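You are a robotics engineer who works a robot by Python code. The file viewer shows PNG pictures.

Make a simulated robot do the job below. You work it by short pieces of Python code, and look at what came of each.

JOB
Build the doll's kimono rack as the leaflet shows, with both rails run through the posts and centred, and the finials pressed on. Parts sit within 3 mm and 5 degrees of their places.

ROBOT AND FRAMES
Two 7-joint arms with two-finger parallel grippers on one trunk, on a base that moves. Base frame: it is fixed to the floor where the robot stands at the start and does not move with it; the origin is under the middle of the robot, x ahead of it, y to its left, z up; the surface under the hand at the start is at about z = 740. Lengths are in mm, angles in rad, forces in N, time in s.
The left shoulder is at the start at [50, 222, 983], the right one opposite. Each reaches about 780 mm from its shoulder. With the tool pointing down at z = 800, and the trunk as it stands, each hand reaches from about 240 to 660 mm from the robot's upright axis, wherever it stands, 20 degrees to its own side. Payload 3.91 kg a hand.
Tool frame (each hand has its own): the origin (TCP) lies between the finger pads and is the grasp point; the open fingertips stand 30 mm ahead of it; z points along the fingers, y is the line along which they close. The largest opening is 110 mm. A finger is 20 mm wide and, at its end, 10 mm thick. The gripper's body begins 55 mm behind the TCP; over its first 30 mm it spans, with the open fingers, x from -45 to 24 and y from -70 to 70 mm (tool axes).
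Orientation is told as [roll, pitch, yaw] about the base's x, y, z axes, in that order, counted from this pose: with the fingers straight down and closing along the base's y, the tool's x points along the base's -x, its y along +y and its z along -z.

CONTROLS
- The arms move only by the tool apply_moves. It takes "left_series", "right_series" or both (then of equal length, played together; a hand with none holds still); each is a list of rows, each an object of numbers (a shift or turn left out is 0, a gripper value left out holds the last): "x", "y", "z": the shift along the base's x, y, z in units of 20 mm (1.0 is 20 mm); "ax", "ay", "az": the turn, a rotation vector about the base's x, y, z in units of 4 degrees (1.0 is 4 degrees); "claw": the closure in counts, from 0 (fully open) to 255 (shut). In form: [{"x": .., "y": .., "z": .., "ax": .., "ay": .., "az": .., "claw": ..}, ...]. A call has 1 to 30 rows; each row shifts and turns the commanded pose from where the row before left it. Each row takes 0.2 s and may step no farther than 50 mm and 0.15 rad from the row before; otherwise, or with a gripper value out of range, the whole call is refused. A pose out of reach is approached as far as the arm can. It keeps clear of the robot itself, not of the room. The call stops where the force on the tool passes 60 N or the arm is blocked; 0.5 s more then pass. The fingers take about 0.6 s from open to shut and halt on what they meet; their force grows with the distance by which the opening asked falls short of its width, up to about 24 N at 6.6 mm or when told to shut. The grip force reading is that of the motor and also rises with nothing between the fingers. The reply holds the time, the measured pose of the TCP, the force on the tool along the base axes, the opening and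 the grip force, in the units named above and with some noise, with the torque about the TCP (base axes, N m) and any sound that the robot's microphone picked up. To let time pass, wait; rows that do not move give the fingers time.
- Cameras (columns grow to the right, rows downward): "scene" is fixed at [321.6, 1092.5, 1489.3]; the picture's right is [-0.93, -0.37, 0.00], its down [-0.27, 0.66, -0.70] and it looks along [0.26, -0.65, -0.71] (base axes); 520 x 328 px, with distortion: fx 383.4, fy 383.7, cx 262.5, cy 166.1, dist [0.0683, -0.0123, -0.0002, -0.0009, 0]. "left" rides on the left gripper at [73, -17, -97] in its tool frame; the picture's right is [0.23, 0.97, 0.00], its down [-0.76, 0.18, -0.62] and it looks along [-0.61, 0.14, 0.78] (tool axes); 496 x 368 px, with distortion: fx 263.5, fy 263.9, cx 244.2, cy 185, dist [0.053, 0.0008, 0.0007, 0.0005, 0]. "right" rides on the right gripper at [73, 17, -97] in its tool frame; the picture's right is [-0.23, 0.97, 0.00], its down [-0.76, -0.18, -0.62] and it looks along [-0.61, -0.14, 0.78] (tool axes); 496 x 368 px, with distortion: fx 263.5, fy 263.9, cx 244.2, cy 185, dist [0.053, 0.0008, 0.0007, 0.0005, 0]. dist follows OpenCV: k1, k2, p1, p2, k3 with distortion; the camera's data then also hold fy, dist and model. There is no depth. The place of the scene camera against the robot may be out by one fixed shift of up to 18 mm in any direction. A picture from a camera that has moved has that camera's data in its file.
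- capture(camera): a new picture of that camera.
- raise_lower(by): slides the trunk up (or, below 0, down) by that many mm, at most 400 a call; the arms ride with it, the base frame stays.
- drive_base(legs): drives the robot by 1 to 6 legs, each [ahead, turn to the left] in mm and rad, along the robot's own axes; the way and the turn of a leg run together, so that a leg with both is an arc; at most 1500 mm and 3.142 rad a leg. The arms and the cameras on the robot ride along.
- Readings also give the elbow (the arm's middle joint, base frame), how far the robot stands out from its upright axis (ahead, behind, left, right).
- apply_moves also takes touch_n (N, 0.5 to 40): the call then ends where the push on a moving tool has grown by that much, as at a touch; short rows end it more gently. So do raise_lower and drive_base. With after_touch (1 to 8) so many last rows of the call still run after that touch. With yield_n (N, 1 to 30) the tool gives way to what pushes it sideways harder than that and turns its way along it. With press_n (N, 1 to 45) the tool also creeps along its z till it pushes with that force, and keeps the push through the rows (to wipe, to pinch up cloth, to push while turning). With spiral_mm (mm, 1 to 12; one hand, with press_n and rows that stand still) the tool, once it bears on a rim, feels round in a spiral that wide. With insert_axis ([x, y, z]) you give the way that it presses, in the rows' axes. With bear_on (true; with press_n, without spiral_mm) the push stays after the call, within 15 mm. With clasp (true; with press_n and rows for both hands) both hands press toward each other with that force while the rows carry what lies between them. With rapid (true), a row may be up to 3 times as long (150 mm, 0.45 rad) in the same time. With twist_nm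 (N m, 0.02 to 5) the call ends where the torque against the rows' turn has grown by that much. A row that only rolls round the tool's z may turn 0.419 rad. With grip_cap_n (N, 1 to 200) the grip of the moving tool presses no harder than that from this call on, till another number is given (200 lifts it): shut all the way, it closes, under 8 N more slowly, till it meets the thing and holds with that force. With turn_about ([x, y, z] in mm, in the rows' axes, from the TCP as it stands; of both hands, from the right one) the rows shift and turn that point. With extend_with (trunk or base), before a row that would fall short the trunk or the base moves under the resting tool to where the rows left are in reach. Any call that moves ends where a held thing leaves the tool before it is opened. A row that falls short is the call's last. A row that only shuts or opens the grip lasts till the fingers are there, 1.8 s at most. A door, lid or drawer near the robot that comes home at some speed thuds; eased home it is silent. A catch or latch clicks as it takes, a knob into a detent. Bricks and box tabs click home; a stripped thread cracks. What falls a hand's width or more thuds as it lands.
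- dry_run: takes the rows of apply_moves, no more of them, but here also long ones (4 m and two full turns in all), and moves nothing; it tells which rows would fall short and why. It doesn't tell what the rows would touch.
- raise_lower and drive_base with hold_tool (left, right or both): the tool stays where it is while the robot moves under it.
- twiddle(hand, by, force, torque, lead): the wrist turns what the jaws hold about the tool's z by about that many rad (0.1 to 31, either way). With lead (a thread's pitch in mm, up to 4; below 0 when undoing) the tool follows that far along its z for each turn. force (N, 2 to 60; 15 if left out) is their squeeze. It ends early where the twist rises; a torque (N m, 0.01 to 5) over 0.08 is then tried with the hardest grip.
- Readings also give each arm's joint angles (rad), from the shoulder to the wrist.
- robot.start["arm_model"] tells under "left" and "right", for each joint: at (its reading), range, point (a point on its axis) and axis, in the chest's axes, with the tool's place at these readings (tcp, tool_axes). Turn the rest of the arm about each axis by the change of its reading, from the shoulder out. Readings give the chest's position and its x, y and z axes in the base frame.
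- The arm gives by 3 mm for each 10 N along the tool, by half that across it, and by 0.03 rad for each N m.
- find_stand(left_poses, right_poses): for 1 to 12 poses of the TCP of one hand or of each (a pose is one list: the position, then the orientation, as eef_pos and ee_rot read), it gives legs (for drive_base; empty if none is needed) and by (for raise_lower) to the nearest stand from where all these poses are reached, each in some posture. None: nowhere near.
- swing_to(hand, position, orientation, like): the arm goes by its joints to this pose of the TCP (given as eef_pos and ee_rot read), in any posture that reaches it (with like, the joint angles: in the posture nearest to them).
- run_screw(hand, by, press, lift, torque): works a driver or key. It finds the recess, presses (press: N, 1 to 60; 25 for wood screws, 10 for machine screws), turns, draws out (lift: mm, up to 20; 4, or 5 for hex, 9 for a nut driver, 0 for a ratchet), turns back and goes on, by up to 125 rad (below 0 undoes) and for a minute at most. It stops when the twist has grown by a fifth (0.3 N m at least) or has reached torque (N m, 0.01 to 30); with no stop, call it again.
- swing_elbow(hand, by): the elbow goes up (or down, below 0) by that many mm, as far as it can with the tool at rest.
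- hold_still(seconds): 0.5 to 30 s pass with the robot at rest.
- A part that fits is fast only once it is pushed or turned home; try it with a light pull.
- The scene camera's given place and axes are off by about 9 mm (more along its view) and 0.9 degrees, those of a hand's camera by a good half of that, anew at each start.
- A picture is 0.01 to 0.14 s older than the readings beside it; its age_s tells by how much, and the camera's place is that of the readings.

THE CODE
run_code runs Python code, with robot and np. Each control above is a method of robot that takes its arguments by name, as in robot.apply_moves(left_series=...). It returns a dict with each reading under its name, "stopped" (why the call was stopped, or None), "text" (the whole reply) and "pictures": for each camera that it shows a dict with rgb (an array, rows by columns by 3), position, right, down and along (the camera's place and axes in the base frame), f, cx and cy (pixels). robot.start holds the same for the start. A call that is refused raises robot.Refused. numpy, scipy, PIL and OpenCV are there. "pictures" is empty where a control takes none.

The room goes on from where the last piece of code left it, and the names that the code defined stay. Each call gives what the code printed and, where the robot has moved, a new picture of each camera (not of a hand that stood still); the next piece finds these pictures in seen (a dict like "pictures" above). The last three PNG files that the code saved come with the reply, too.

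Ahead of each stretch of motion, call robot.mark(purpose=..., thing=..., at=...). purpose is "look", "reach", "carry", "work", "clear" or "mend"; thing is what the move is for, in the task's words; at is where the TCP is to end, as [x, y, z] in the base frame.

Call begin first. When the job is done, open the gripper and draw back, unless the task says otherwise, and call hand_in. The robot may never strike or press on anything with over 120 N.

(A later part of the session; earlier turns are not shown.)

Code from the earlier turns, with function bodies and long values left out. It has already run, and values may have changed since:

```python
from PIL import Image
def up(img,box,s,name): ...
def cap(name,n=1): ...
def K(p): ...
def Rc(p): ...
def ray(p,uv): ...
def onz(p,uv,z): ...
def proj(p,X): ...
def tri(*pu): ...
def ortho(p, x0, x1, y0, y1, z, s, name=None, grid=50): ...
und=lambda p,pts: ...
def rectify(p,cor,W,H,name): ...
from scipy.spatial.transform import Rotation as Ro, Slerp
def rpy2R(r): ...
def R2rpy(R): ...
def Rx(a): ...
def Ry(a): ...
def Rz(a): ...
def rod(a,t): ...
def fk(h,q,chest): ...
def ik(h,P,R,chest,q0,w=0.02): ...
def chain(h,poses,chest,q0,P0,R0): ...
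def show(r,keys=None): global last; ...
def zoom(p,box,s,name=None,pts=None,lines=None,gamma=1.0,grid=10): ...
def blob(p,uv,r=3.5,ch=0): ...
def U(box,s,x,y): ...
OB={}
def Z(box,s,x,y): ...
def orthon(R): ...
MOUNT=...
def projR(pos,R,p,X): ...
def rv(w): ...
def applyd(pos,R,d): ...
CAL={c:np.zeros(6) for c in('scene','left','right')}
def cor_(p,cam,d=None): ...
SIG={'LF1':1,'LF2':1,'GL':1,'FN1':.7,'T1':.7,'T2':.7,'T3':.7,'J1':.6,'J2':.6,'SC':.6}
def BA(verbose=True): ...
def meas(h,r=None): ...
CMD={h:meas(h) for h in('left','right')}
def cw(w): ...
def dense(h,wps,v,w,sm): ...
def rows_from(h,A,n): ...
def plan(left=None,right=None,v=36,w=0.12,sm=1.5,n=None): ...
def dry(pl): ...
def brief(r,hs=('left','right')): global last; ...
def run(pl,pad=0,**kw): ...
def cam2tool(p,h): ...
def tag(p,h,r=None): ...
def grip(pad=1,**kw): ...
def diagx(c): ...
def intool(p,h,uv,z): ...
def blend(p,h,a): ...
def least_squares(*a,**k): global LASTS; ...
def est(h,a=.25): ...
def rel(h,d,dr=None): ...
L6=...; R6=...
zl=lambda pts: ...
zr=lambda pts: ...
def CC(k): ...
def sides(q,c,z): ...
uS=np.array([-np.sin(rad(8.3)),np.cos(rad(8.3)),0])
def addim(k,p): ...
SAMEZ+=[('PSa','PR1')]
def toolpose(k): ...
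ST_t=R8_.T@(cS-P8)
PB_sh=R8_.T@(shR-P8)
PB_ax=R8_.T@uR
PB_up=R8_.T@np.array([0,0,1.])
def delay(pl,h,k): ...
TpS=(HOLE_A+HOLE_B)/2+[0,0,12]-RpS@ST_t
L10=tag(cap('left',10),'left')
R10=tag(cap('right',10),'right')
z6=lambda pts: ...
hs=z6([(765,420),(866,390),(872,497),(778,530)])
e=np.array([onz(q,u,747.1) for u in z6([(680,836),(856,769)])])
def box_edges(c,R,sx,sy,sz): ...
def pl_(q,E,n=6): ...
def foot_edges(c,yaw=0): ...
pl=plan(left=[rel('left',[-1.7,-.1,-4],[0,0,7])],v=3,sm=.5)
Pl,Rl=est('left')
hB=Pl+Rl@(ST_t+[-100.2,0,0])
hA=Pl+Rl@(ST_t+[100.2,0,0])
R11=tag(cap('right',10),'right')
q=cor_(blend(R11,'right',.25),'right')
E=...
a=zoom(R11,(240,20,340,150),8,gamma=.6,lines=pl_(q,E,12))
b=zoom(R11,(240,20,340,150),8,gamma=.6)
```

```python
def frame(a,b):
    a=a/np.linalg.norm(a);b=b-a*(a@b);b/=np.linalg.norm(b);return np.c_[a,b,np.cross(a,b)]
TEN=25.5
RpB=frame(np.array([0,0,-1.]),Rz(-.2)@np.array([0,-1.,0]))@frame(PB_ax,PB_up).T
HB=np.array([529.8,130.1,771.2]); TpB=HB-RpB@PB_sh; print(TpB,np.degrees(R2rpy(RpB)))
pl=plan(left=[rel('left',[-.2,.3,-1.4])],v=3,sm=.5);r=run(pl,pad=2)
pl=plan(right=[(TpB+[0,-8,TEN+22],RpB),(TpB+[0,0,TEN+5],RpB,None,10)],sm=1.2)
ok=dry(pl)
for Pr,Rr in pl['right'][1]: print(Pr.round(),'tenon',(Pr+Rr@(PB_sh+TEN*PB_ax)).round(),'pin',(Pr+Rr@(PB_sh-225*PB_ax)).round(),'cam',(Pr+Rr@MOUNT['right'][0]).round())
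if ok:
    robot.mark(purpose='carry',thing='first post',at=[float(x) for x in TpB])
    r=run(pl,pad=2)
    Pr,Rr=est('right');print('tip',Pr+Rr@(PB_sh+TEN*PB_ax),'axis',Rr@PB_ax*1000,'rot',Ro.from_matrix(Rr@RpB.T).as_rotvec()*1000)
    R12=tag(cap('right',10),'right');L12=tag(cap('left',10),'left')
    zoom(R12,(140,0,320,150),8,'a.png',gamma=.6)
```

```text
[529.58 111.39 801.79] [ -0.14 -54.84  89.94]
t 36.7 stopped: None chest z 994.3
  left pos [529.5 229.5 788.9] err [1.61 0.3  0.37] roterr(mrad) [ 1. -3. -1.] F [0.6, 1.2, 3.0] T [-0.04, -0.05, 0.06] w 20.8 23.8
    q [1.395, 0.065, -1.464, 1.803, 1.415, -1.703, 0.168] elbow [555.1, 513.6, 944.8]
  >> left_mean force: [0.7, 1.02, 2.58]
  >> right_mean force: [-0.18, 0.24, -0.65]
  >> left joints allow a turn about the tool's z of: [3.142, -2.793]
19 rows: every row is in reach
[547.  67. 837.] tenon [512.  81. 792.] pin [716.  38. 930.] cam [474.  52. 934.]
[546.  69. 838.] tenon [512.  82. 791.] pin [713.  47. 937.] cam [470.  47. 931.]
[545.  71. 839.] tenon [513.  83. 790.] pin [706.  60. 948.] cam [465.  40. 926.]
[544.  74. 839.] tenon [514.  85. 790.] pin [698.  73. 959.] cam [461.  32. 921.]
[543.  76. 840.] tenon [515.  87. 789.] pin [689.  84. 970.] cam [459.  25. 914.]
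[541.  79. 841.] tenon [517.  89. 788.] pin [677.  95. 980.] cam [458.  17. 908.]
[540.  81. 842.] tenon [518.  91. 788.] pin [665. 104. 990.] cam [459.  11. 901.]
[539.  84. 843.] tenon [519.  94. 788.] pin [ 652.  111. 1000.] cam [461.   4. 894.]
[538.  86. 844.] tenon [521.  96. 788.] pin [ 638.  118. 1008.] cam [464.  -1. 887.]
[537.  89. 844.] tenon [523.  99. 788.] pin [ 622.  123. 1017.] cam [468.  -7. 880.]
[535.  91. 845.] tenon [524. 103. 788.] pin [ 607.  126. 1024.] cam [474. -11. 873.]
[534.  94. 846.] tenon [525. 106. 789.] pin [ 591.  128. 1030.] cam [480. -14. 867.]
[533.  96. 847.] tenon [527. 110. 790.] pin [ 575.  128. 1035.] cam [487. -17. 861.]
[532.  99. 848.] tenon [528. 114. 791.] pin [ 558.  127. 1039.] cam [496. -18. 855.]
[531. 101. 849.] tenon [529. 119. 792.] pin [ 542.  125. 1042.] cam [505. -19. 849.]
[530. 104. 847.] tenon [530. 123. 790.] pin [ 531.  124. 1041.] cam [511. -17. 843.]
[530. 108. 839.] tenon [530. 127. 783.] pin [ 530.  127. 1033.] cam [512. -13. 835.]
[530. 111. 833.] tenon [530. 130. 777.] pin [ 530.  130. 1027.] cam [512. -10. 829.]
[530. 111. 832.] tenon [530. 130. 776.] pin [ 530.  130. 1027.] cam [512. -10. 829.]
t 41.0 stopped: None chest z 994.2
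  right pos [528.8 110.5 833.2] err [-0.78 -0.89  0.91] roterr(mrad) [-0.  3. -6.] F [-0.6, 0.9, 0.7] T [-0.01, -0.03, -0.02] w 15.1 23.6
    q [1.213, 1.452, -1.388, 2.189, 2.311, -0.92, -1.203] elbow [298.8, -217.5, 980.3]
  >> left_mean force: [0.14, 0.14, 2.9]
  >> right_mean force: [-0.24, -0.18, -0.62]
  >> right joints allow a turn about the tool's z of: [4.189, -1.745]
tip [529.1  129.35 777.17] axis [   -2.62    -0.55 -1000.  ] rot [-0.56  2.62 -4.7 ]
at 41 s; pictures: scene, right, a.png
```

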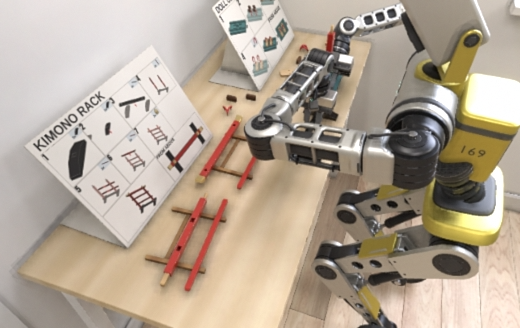

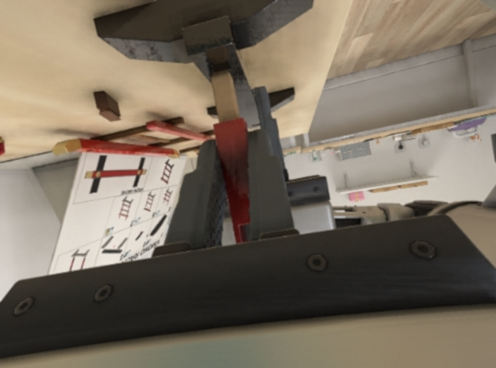

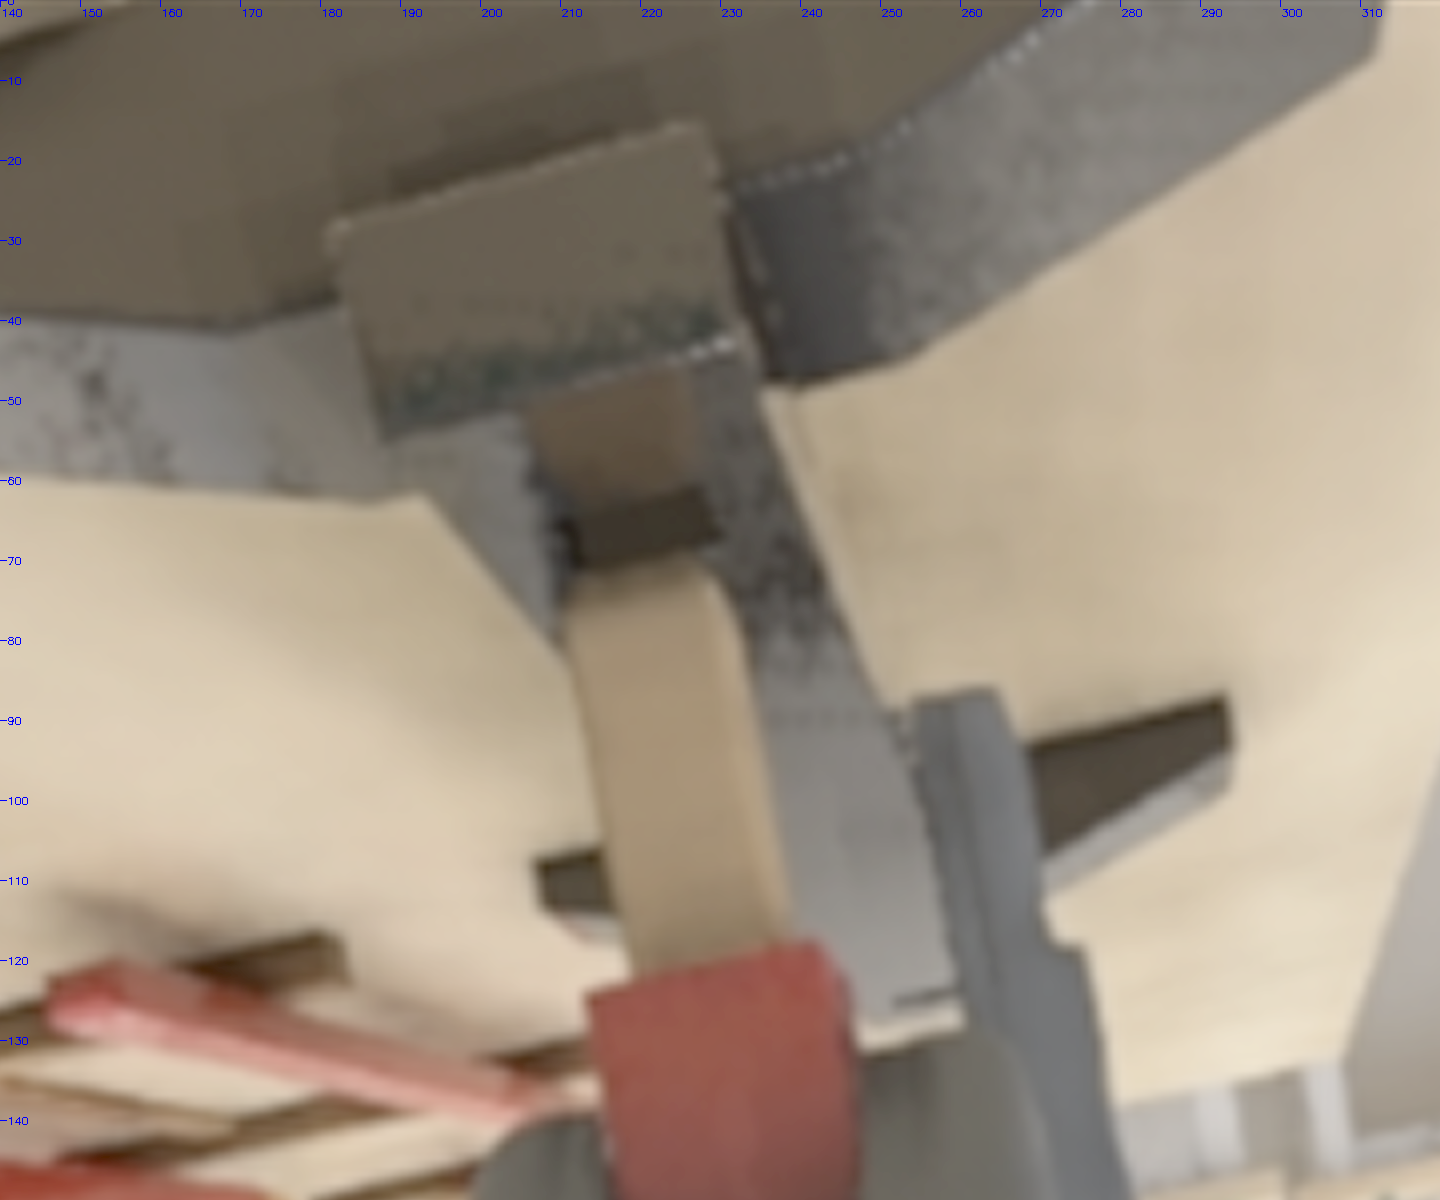

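```python
q=cor_(blend(R12,'right',.25),'right')
Pl,Rl=est('left'); hB=Pl+Rl@(ST_t+[-100.2,0,0]); hA=Pl+Rl@(ST_t+[100.2,0,0]); print('pred holes',hB,hA)
z8=lambda pts:[Z((140,0),8,*v) for v in pts]
print('hole',[onz(q,u,771.2) for u in z8([(566,519),(700,486),(722,541),(578,571)])])
print('str end top',[onz(q,u,771.2) for u in z8([(383,441),(742,340)])],'bottom',[onz(q,u,759.2) for u in z8([(325,226),(705,117)])])
print('foot top edge',[onz(q,u,759.2) for u in z8([(235,328),(335,308),(735,186),(845,158),(375,503),(420,493),(810,383),(905,357)])])
Fp=frame(PB_ax,PB_up)
def post_edges(P,R,sh=None,F=None):
    sh=PB_sh if sh is None else sh;F=Fp if F is None else F;W=R@F;c=P+R@sh
    return box_edges(c+W[:,0]*(TEN-1.5)/2,W,TEN-1.5,10,10)+box_edges(c+W[:,0]*TEN,W,0,7,7)+box_edges(c-W[:,0]*100,W,200,16,16)
E=foot_edges(np.array([529.35,129.9,759.2]))+box_edges(Pl+Rl@(ST_t+[0,0,6]),Rl,242,21.5,12)+box_edges(hB,Rl,11,11,0)+post_edges(Pr,Rr)+foot_edges(np.array([530.4,330.3,759.2]))
zoom(R12,(140,0,320,150),8,'a.png',gamma=.6,lines=pl_(q,E,12))
```

```text
pred holes [529.05 130.03 771.51] [529.45 330.43 771.7 ]
hole [array([533.06, 128.31, 771.2 ]), array([523.99, 128.61, 771.2 ]), array([524.36, 138.13, 771.2 ]), array([534.55, 136.94, 771.2 ])]
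str end top [array([539.74, 111.94, 771.2 ]), array([517.99, 111.49, 771.2 ])] bottom [array([540.45, 111.6 , 759.2 ]), array([517.74, 111.62, 759.2 ])]
foot top edge [array([549.41, 119.18, 759.2 ]), array([543.15, 119.95, 759.2 ]), array([517.39, 118.98, 759.2 ]), array([510.72, 119.37, 759.2 ]), array([550.44, 146.4 , 759.2 ]), array([546.97, 146.67, 759.2 ]), array([516.83, 145.75, 759.2 ]), array([509.82, 145.74, 759.2 ])]
at 41 s; pictures: a.png
```

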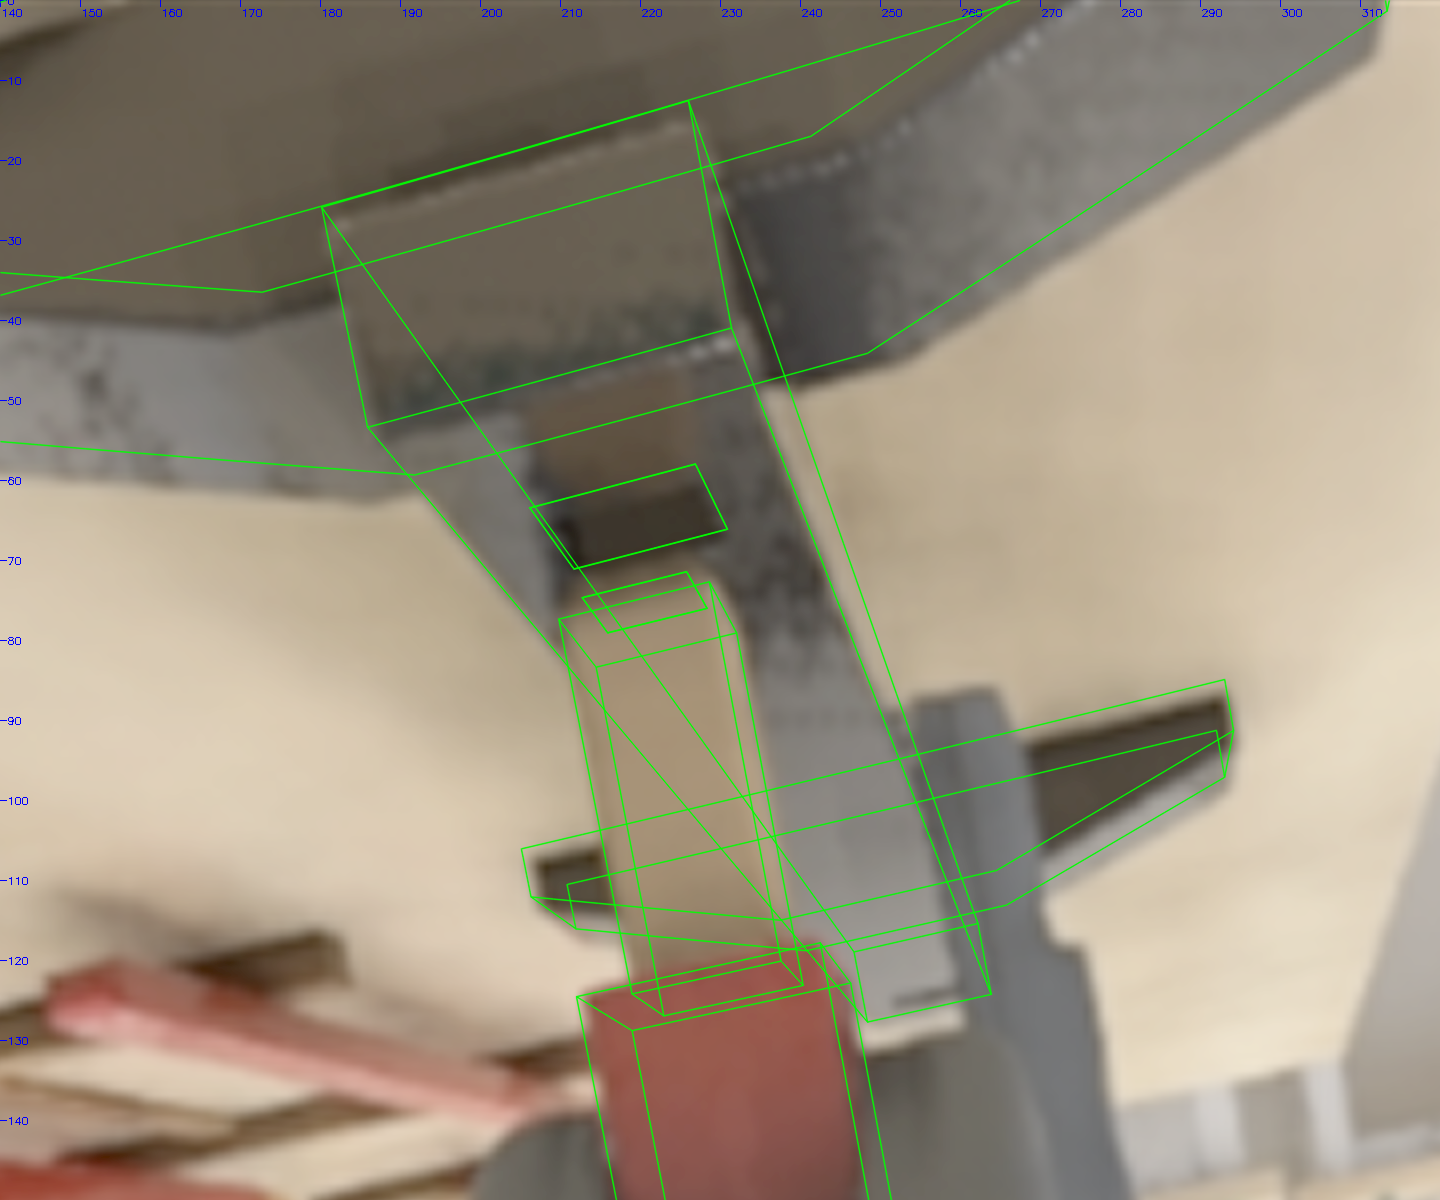

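```python
zoom(R12,(40,0,220,200),7,'a.png',gamma=.7)
zoom(R6,(0,130,200,290),7,'b.png',gamma=.8)
a=zoom(R10,(80,70,230,170),6,gamma=.8);b=zoom(R10,(346,80,496,230),6,gamma=.8)
Image.fromarray(np.vstack([a,b])).save('c.png')
```

```text
at 41 s; pictures: a.png, b.png, c.png
```

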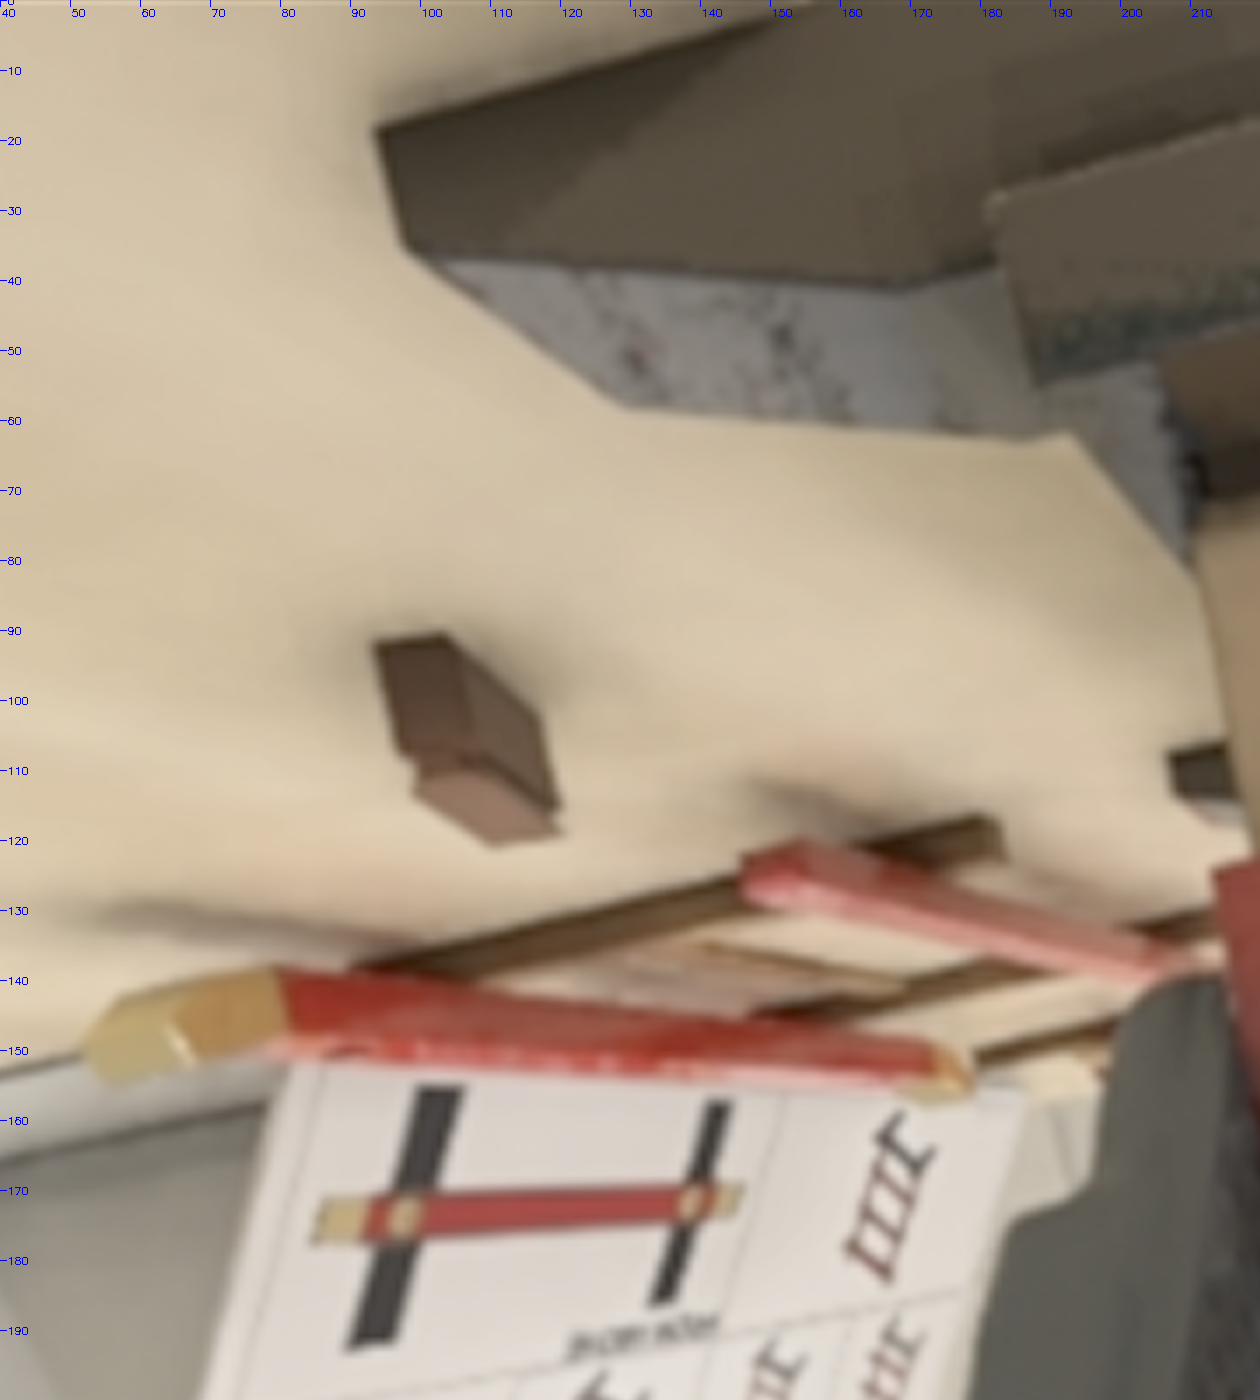

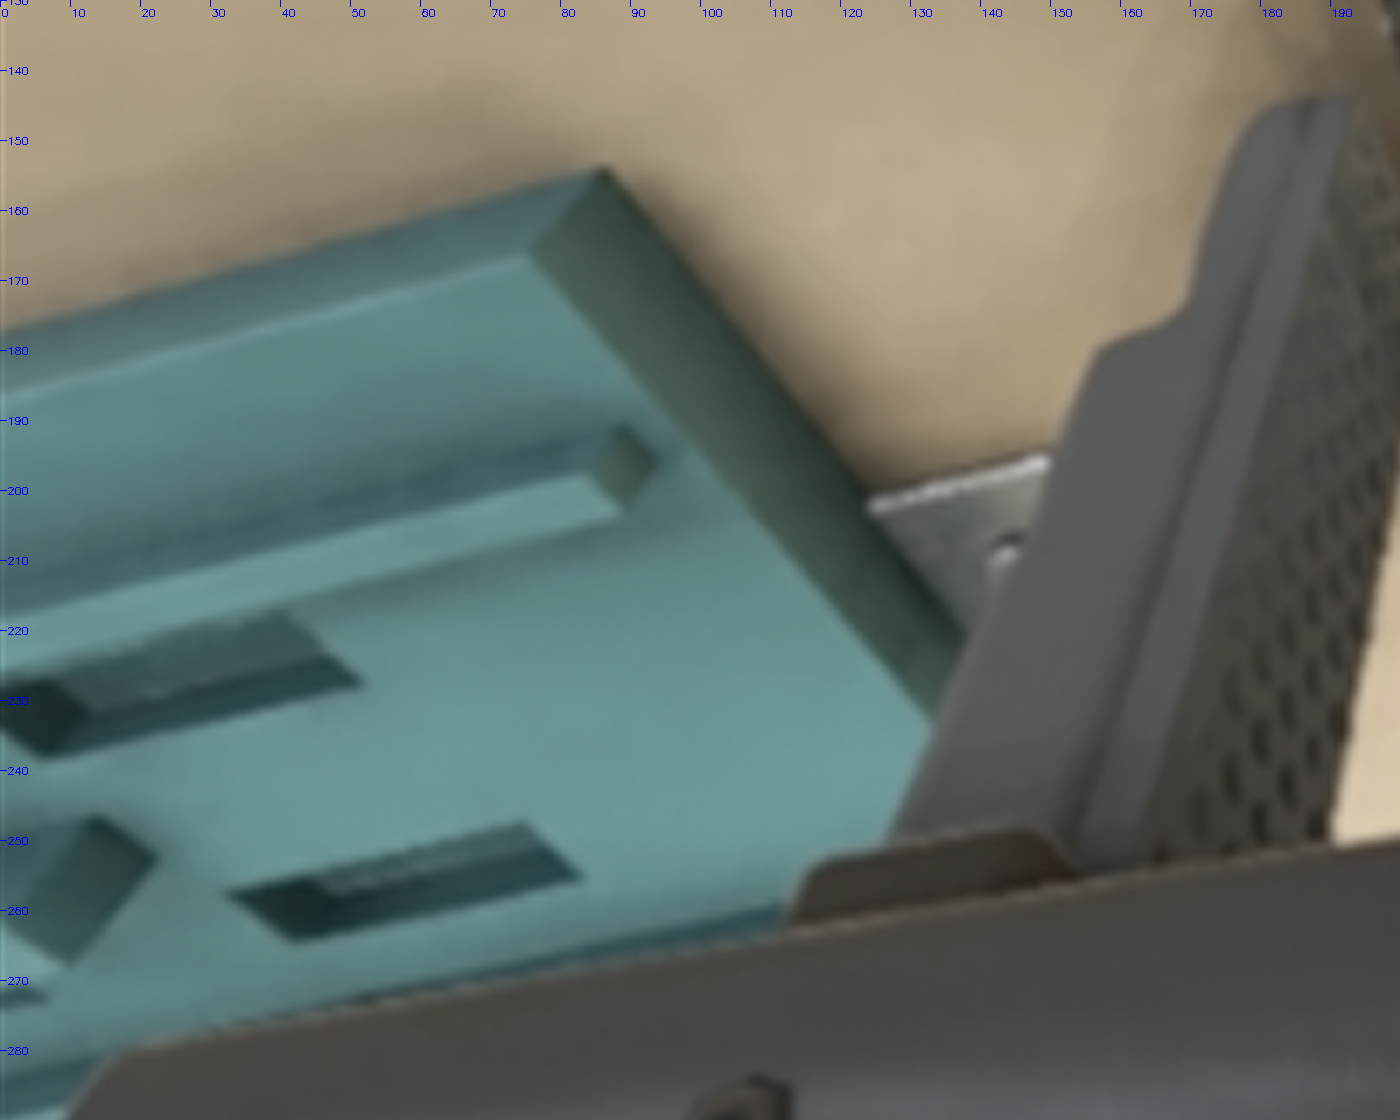

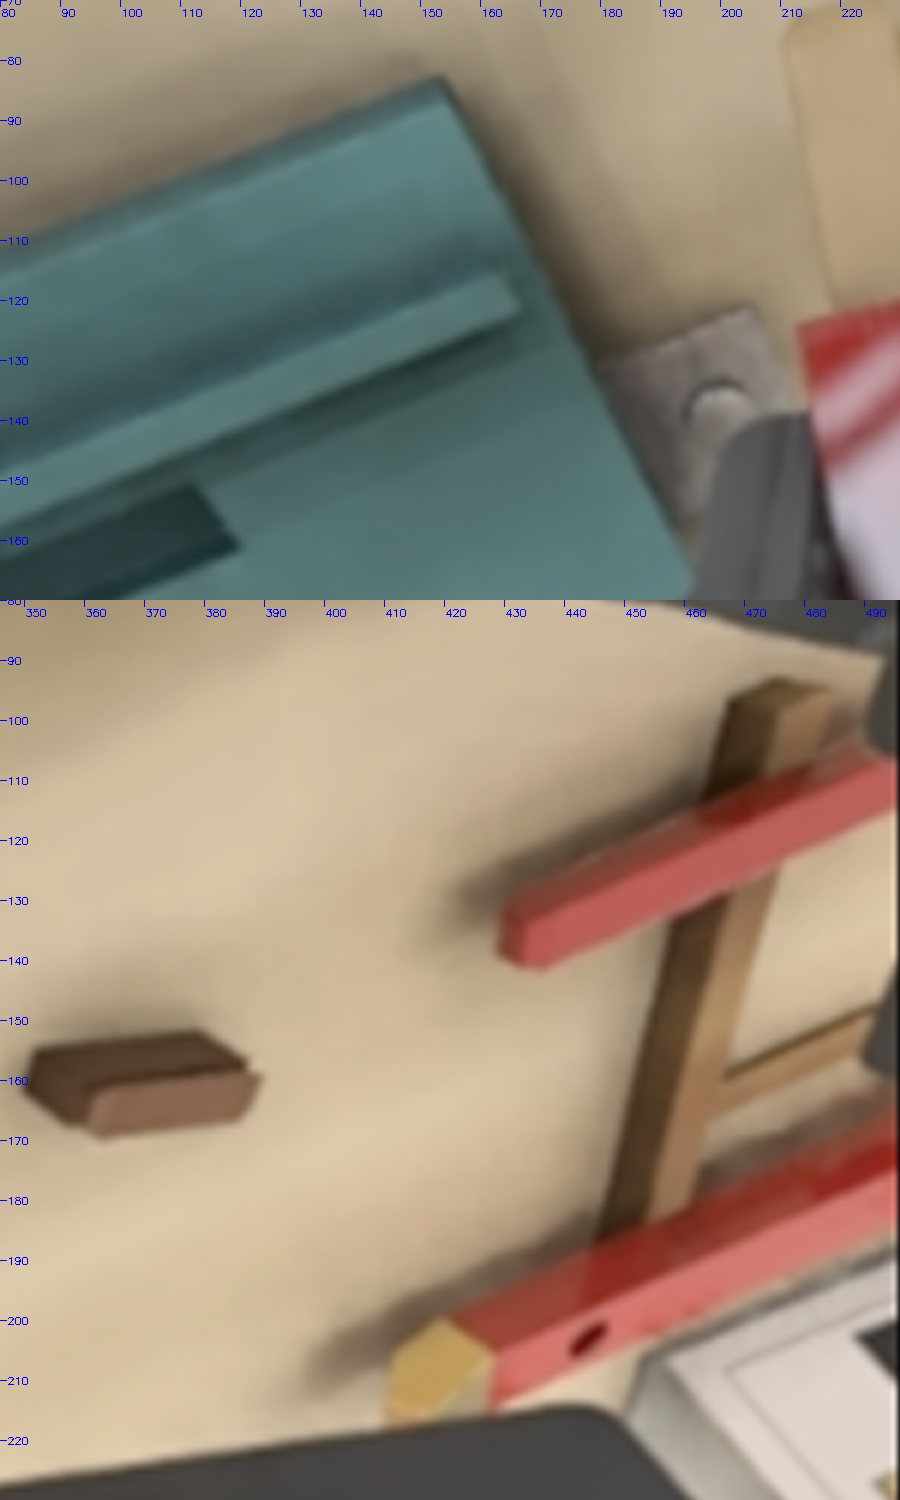

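```python
for k,p in(('R6',R6),('R10',R10),('R12',R12),('L10',L10),('L6',L6)): addim(k,p)
a7=lambda x,y:Z((40,0),7,x,y); c6=lambda x,y:Z((346,80),6,x,y-600); j6=lambda x,y:Z((80,70),6,x,y); r4=lambda x,y:Z((140,0),4,x-760,y)
OB['R12']=dict(BFa=a7(404,250),BFb=a7(626,408),BFd=z8([(1375,58)])[0],Ta=a7(447,633),Tc=a7(372,641),Tb=a7(541,712),TB2=a7(348,1050),LP2=a7(403,1217),LP1=a7(695,1201))
OB['R10']=dict(BFa=z6([(680,836)])[0],BFb=z6([(856,769)])[0],Ta=c6(35,1048),Tc=c6(24,1090),Tb=c6(200,1030),TB2=c6(588,1339),JB=j6(442,75),JS=j6(242,549),LF2=c6(662,1358))
OB['R6']=dict(BFa=r4(1149,893),BFb=r4(1306,868),BFd=r4(1149,152),JB=Z((0,130),7,607,165),JS=Z((0,130),7,367,686))
OB['R0'].update(JB=Z((40,70),5,1080,105),JS=Z((40,70),5,962,291))
OB['R2'].update(Ta=Z((0,110),4,166,166),Tb=Z((0,110),4,317,229))
OB['L10']=dict(Ta=(368.6,192.2),Tb=(407.3,162.0))
OB['R1'].update(LP2=U((170,0),4.5,693,684),LP1=U((170,0),4.5,1144,579));OB['L1'].update(LP2=U((0,0),4.5,44,781));OB['R7'].update(LP2=(475.5,188.7))
SIG.update(BFa=.5,BFb=.5,BFd=.6,Ta=.5,Tb=.6,Tc=.5,JB=.6,JS=.5,LP1=.4,LP2=.4)
SAMEZ+=[('BFa','FRa'),('BFb','FRa'),('BFd','FRa'),('Ta','Tb'),('Ta','Tc'),('Ta','JB'),('LP1','LP2')]
c,g,di,PT=BA(); CAL.update(c)
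for k in di: print(k,di[k])
```

```text
S0 TB1(-0.0,-0.1) TB2(0.1,0.0) PR1(-0.1,0.0) PR2(-0.3,-0.1) PL1(-0.3,0.4) PL2(0.1,-0.1) ST1(0.4,-0.1) ST2(-0.1,-0.1) FR(0.1,-0.1) FL(0.0,0.1) LF1(-0.3,0.7) LF2(0.4,0.1) GL(0.2,-0.4) J1(0.1,-0.2) J2(-0.1,0.2) SC(0.1,0.1) FN1(0.3,0.3) TO(0.0,0.0) T1(0.0,-0.0) T2(0.0,0.2) T3(-0.1,0.0)
R1 TB1(0.1,-0.1) TB2(0.1,-0.1) PR1(-0.0,-0.0) PR2(-0.0,-0.1) LF2(-0.2,0.4) GL(0.3,0.0) T1(-0.1,-0.0) T2(-0.0,0.0) T3(-0.1,-0.0) PSb(0.2,1.0) TGb(-0.3,0.4) LP2(0.3,0.2) LP1(0.0,-0.2)
L1 TB1(0.0,0.2) PR1(0.2,-0.1) PL1(-0.2,-0.0) PL2(-0.0,-0.1) ST1(0.2,0.4) ST2(-0.2,-0.2) LF1(0.0,0.4) FLa(-0.6,0.0) FLb(-0.5,0.2) PSb(0.3,-0.0) LP2(0.1,0.0)
L0 FR(0.4,-0.0) PR2(-0.1,-0.1) PR1(-0.3,-0.1) PL2(0.0,0.0) PL1(0.1,0.0) FRa(-0.1,0.0) FRb(-0.7,0.2) FLa(0.5,0.1)
R0 GL(-0.2,-0.3) J1(0.1,-0.0) J2(-0.1,-0.0) SC(0.0,0.1) FN1(0.0,0.2) TO(0.0,0.0) JB(-0.3,-0.4) JS(-0.2,-0.3)
L2 FL(-0.0,-0.1) FLa(0.4,-0.1) FLb(0.2,-0.2) FLc(-0.0,-0.0) FLd(-0.1,0.3) PSb(-0.6,0.5)
R2 FR(-0.1,0.0) PR2(0.0,-0.0) T1(0.1,0.1) FRa(0.1,0.0) FRb(-0.1,-0.2) FRc(-0.2,0.1) FRd(0.1,0.5) Ta(-0.1,0.0) Tb(0.3,-0.0)
L3 FL(-0.0,0.1) FLa(-0.2,0.1) FLb(0.1,0.1) FLc(0.0,0.0) FLd(0.1,-0.2)
R3 FR(-0.0,-0.0) FRa(-0.0,-0.0) FRb(0.3,0.2) FRc(0.1,-0.1) FRd(-0.1,-0.3)
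L7 PL1(-0.0,0.0) PL2(0.0,-0.1) ST2(0.1,-0.2) LF1(0.3,0.3)
R7 PR1(0.0,0.0) TB1(-0.1,0.0) PSa(0.1,0.1) PSb(-0.5,-0.3) TGb(-0.1,-0.2) LP2(0.0,0.2)
L8 PL1(0.0,0.0) PL2(0.1,0.0) LF1(-0.3,-0.1)
R8 TB1(0.0,0.0) PSa(-0.1,-0.0) PSb(-0.3,0.1) TGb(-0.1,-0.0)
R12 BFa(0.0,-0.1) BFb(-0.0,-0.0) BFd(-0.1,-0.1) Ta(0.2,-0.1) Tc(0.1,0.2) Tb(-0.6,0.7) TB2(-0.1,-0.1) LP2(0.3,-0.3) LP1(-0.3,-0.0)
R10 BFa(0.0,-0.0) BFb(-0.1,-0.0) Ta(0.0,-0.2) Tc(-0.1,0.1) Tb(-0.3,0.2) TB2(0.0,0.1) JB(-0.1,-0.2) JS(0.1,0.1) LF2(0.4,-0.1)
R6 BFa(0.1,0.2) BFb(0.1,-0.0) BFd(0.0,-0.1) JB(0.2,0.3) JS(0.0,0.1)
L10 Ta(0.3,0.3) Tb(-0.6,-0.8)
left 109.8 -1 0 [ 0.08 -0.24]; left 109.8 -1 1 [-0.13  0.04]; left 109.8 1 0 [0.25 0.19]; left 109.8 1 1 [-0.1  -0.11]; right 110 -1 0 [ 0.46 -0.29]; right 110 -1 1 [-0.03  0.09]; right 110 1 0 [-0.08  0.08]; right 110 1 1 [ 0.21 -0.22]; left 64.4 -1 0 [-0.   -0.09]; left 64.4 1 0 [ 0.12 -0.07]; left 64.4 1 1 [-0.23  0.4 ]; right 63.9 -1 0 [-0.14 -0.02]; right 63.9 1 0 [-0.32  0.03]; left 44.2 1 0 [0.17 0.07]; left 44.2 1 1 [-0.37 -0.45]; left 44.2 -1 0 [0.18 0.3 ]; right 44.4 -1 0 [-0.07  0.22]; right 44.4 1 0 [ 0.37 -0.16]; 
scene [  0.57   6.84 -17.04  -0.08 -11.44 -17.97] sd [3.99 3.96 2.53 3.58 3.88 3.31]
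left [ 1.32  0.26 -7.58 -8.46  3.99 -5.17] sd [0.24 0.48 0.55 1.58 1.3  1.11]
right [ 4.18 -0.33 -2.94 -2.33  0.7   3.45] sd [0.28 0.46 0.5  1.69 1.51 1.04]
finger [ 8.97 29.34 -9.98 28.97  1.  ] [0.34 0.61 0.37 0.59 0.15]
BFa [584.5  116.28 749.07] [0.43 0.41 0.53]
BFb [584.58 143.63 749.07] [0.45 0.44 0.54]
BFd [475.44 144.08 749.08] [0.38 0.45 0.55]
FL [501.55 682.01 760.57] [0.52 0.36 0.9 ]
FLa [557.38 677.96 749.  ] [0.5  0.39 0.56]
FLb [552.71 704.54 748.99] [0.52 0.43 0.59]
FLc [450.4  658.98 749.  ] [0.43 0.38 0.59]
FLd [445.51 685.87 749.01] [0.45 0.41 0.59]
FN1 [ 542.96 -217.42  754.57] [2.66 4.89 5.66]
FR [532.04 367.13 760.58] [0.5 0.3 0.9]
FRa [586.07 382.3  749.05] [0.63 0.44 0.53]
FRb [572.6  405.8  749.02] [0.62 0.48 0.56]
FRc [491.6  328.6  749.05] [0.4  0.38 0.57]
FRd [478.06 352.25 749.06] [0.4  0.37 0.57]
GL [759.34  91.01 744.62] [1.5  1.48 1.32]
J1 [613.87  49.14 754.39] [1.66 1.07 2.37]
J2 [ 625.48 -139.52  754.39] [1.87 1.92 2.37]
JB [514.96  43.35 740.78] [0.42 0.48 0.56]
JS [554.01   0.45 754.49] [0.56 0.61 0.87]
LF1 [784.24 780.08 744.62] [0.88 0.53 1.31]
LF2 [793.9  359.16 744.6 ] [1.45 1.24 1.3 ]
LP1 [811.93 530.88 784.37] [0.83 0.74 0.88]
LP2 [815.25 406.29 784.35] [0.52 0.46 0.86]
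PL1 [667.55 746.55 765.95] [0.34 0.36 0.6 ]
PL2 [679.5  667.19 765.98] [0.33 0.4  0.62]
PR1 [686.17 448.35 765.9 ] [0.33 0.36 0.59]
PR2 [691.39 368.42 765.92] [0.43 0.35 0.61]
PSa [674.5  507.38 765.91] [0.4  0.42 0.62]
PSb [690.14 508.55 765.78] [0.39 0.4  0.61]
SC [562.1   58.88 746.27] [1.46 1.   2.65]
ST1 [711.43 811.11 761.94] [0.88 0.63 1.07]
ST2 [740.49 612.2  761.98] [0.52 0.69 1.06]
T1 [648.59 211.33 748.55] [0.92 0.97 1.56]
T2 [768.6  140.91 748.56] [1.44 1.58 1.57]
T3 [825.25 171.82 748.56] [1.69 1.56 1.58]
TB1 [734.3  508.59 762.7 ] [0.34 0.38 0.62]
TB2 [747.39 308.79 762.72] [0.45 0.5  0.62]
TGb [741.86 531.51 762.7 ] [0.39 0.45 0.65]
TO [611.08 -45.25 756.53] [1.36 1.05 2.09]
Ta [639.32 197.72 740.78] [0.4  0.42 0.53]
Tb [649.7  229.64 740.85] [0.48 0.46 0.55]
Tc [647.49 195.57 740.75] [0.64 0.69 0.55]
R1 [ 0.32  0.23  0.07 -0.44  0.38  0.42]
L1 [-0.4   0.17  0.17 -0.5  -0.16 -0.23]
L0 [ 0.18 -0.07 -0.06  0.13  0.49  0.29]
R0 [-0.24 -0.25 -0.07  0.5  -0.46 -0.17]
L2 [ 0.03 -0.01 -0.26 -0.09 -0.32 -0.2 ]
R2 [-0.1   0.42  0.37 -0.44  0.   -0.18]
L3 [-0.03  0.46 -0.15 -0.33 -0.03 -0.02]
R3 [ 0.16 -0.51 -0.29  0.26  0.15  0.02]
L7 [ 0.12 -0.5  -0.01  0.6   0.18  0.07]
R7 [-0.39  0.18 -0.19 -0.03 -0.27  0.06]
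L8 [ 0.15  0.1   0.24 -0.08  0.14 -0.09]
R8 [-0.53  0.23  0.06 -0.16 -0.31 -0.07]
R12 [-0.26 -0.27 -0.12  0.43 -0.46  0.06]
R10 [-0.14  0.08 -0.01 -0.19 -0.07  0.1 ]
R6 [ 0.42  0.44  0.07 -0.35  0.37 -0.17]
L10 [-0.17 -0.26  0.09  0.17 -0.19 -0.21]
at 41 s; pictures: none, as the robot has not moved
```

```python
ZT=740.8;ZF=760.7;ZS=772.7
P8,R8_=toolpose('R8'); shR=(PT['PSa']+PT['PSb'])/2; shR[2]=PT['PR1'][2]+.2-8; PB_sh=R8_.T@(shR-P8); print(PB_sh); PB_sh[1]=0
P8,R8_=toolpose('L8'); cS=PT['ST2']+100.2*uS; cS[2]=762.5; ST_t=R8_.T@(cS-P8); ST_t[1]=0;print(ST_t)
q=CC('R12');Pr,Rr=toolpose('R12')
hh=np.array([onz(q,u,ZS) for u in z8([(566,519),(700,486),(722,541),(578,571)])]);print('hole',hh.mean(0))
print('str end top',[onz(q,u,ZS) for u in z8([(383,441),(742,340)])],'bottom',[onz(q,u,ZF) for u in z8([(325,226),(705,117)])])
print('foot top edge',np.array([onz(q,u,ZF) for u in z8([(235,328),(335,308),(735,186),(845,158),(375,503),(420,493),(810,383),(905,357)])]))
print('tip',Pr+Rr@(PB_sh+TEN*PB_ax))
hB=Pl+Rl@(ST_t+[-100.2,0,0]); hA=Pl+Rl@(ST_t+[100.2,0,0]); print('pred holes',hB,hA)
HOLE_B=np.array([(PT['BFb'][0]+PT['BFd'][0])/2,(PT['BFa'][1]+PT['BFb'][1])/2+.2,ZF]);print(HOLE_B)
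HOLE_A=np.array([530.4,330.3,ZF])
E=foot_edges(HOLE_B)+box_edges(Pl+Rl@(ST_t+[0,0,6]),Rl,242,21.5,12)+box_edges(hB,Rl,11,11,0)+post_edges(Pr,Rr)+foot_edges(HOLE_A)
zoom(R12,(140,0,320,150),8,'a.png',gamma=.6,lines=pl_(q,E,12))
```

```text
[14.4  -0.05 31.98]
[ 0.89  0.   16.6 ]
hole [528.57 128.3  772.7 ]
str end top [array([539.03, 107.86, 772.7 ]), array([517.81, 107.5 , 772.7 ])] bottom [array([539.85, 108.01, 760.7 ]), array([517.6 , 108.11, 760.7 ])]
foot top edge [[548.63 115.35 760.7 ]
 [542.5  116.13 760.7 ]
 [517.27 115.28 760.7 ]
 [510.74 115.68 760.7 ]
 [549.66 141.84 760.7 ]
 [546.27 142.12 760.7 ]
 [516.78 141.34 760.7 ]
 [509.92 141.36 760.7 ]]
tip [529.21 128.32 777.19]
pred holes [529.05 129.84 772.63] [529.45 330.24 772.83]
[530.01 130.16 760.7 ]
at 41 s; pictures: a.png
```

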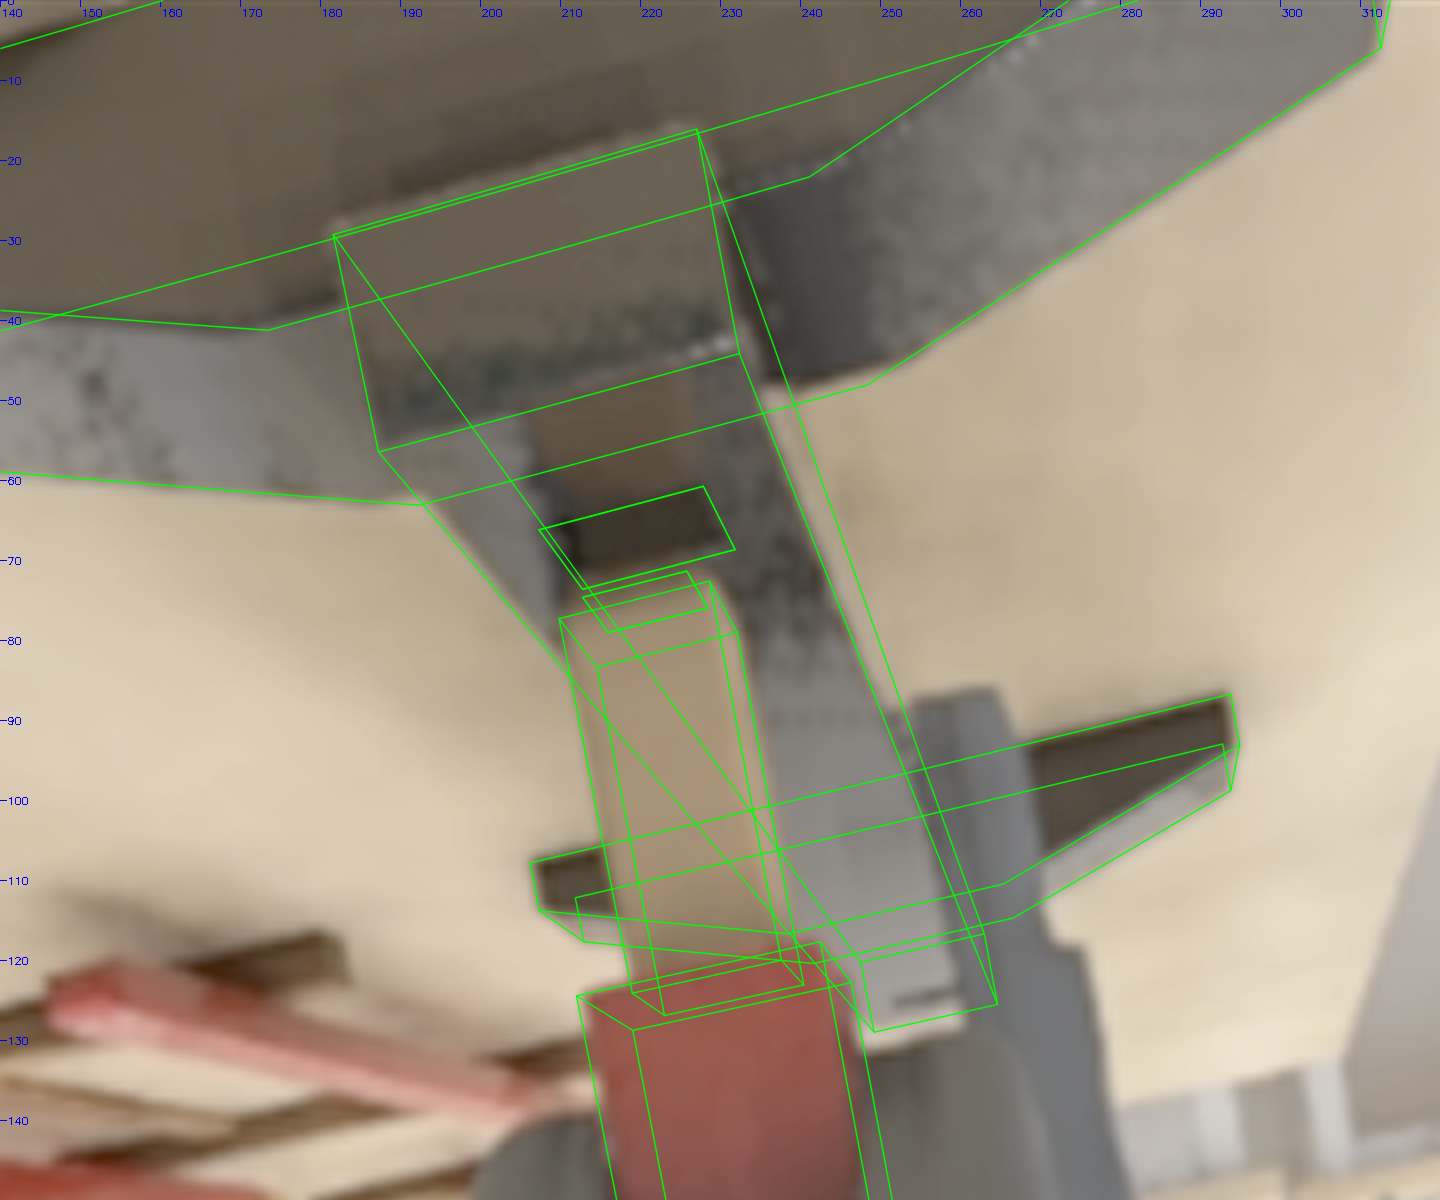

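```python
ZT=740.5;ZF=760.3;ZS=772.3
robot.mark(purpose='work',thing='first post into stretcher and foot',at=[529.5,112,802])
pl=plan(right=[rel('right',[0,1.5,-2],[0,-2,4]),rel('right',[0,1.5,-30],[0,-2,4])],v=3.5,sm=.5)
r=run(pl,pad=2,touch_n=8)
Pr,Rr=est('right');print('shoulder',Pr+Rr@PB_sh,'axis',Rr@PB_ax*1000); print(r['left_force'],r['left_wrist_torque'])
R13=tag(cap('right',8),'right');zoom(R13,(140,30,320,180),8,'a.png',gamma=.6)
```

```text
t 43.6 stopped: None chest z 994.3
  right pos [529.3 112.4 803.7] err [-0.28 -0.49  1.41] roterr(mrad) [ 2.  3. -2.] F [-0.2, 0.6, 3.1] T [0.1, 0.0, -0.03] w 15.1 23.9
    q [1.145, 1.424, -1.422, 2.159, 2.292, -0.871, -1.279] elbow [304.0, -217.3, 968.5]
  >> left_mean force: [0.52, -0.22, 2.68]
  >> right_mean force: [-0.69, -0.24, 2.36]
  >> right joints allow a turn about the tool's z of: [4.363, -1.745]
shoulder [530.33 130.87 773.51] axis [   -0.77     1.32 -1000.  ]
[0.4, -0.6, 2.4] [0.03, -0.05, 0.03]
at 44 s; pictures: scene, right, a.png
```

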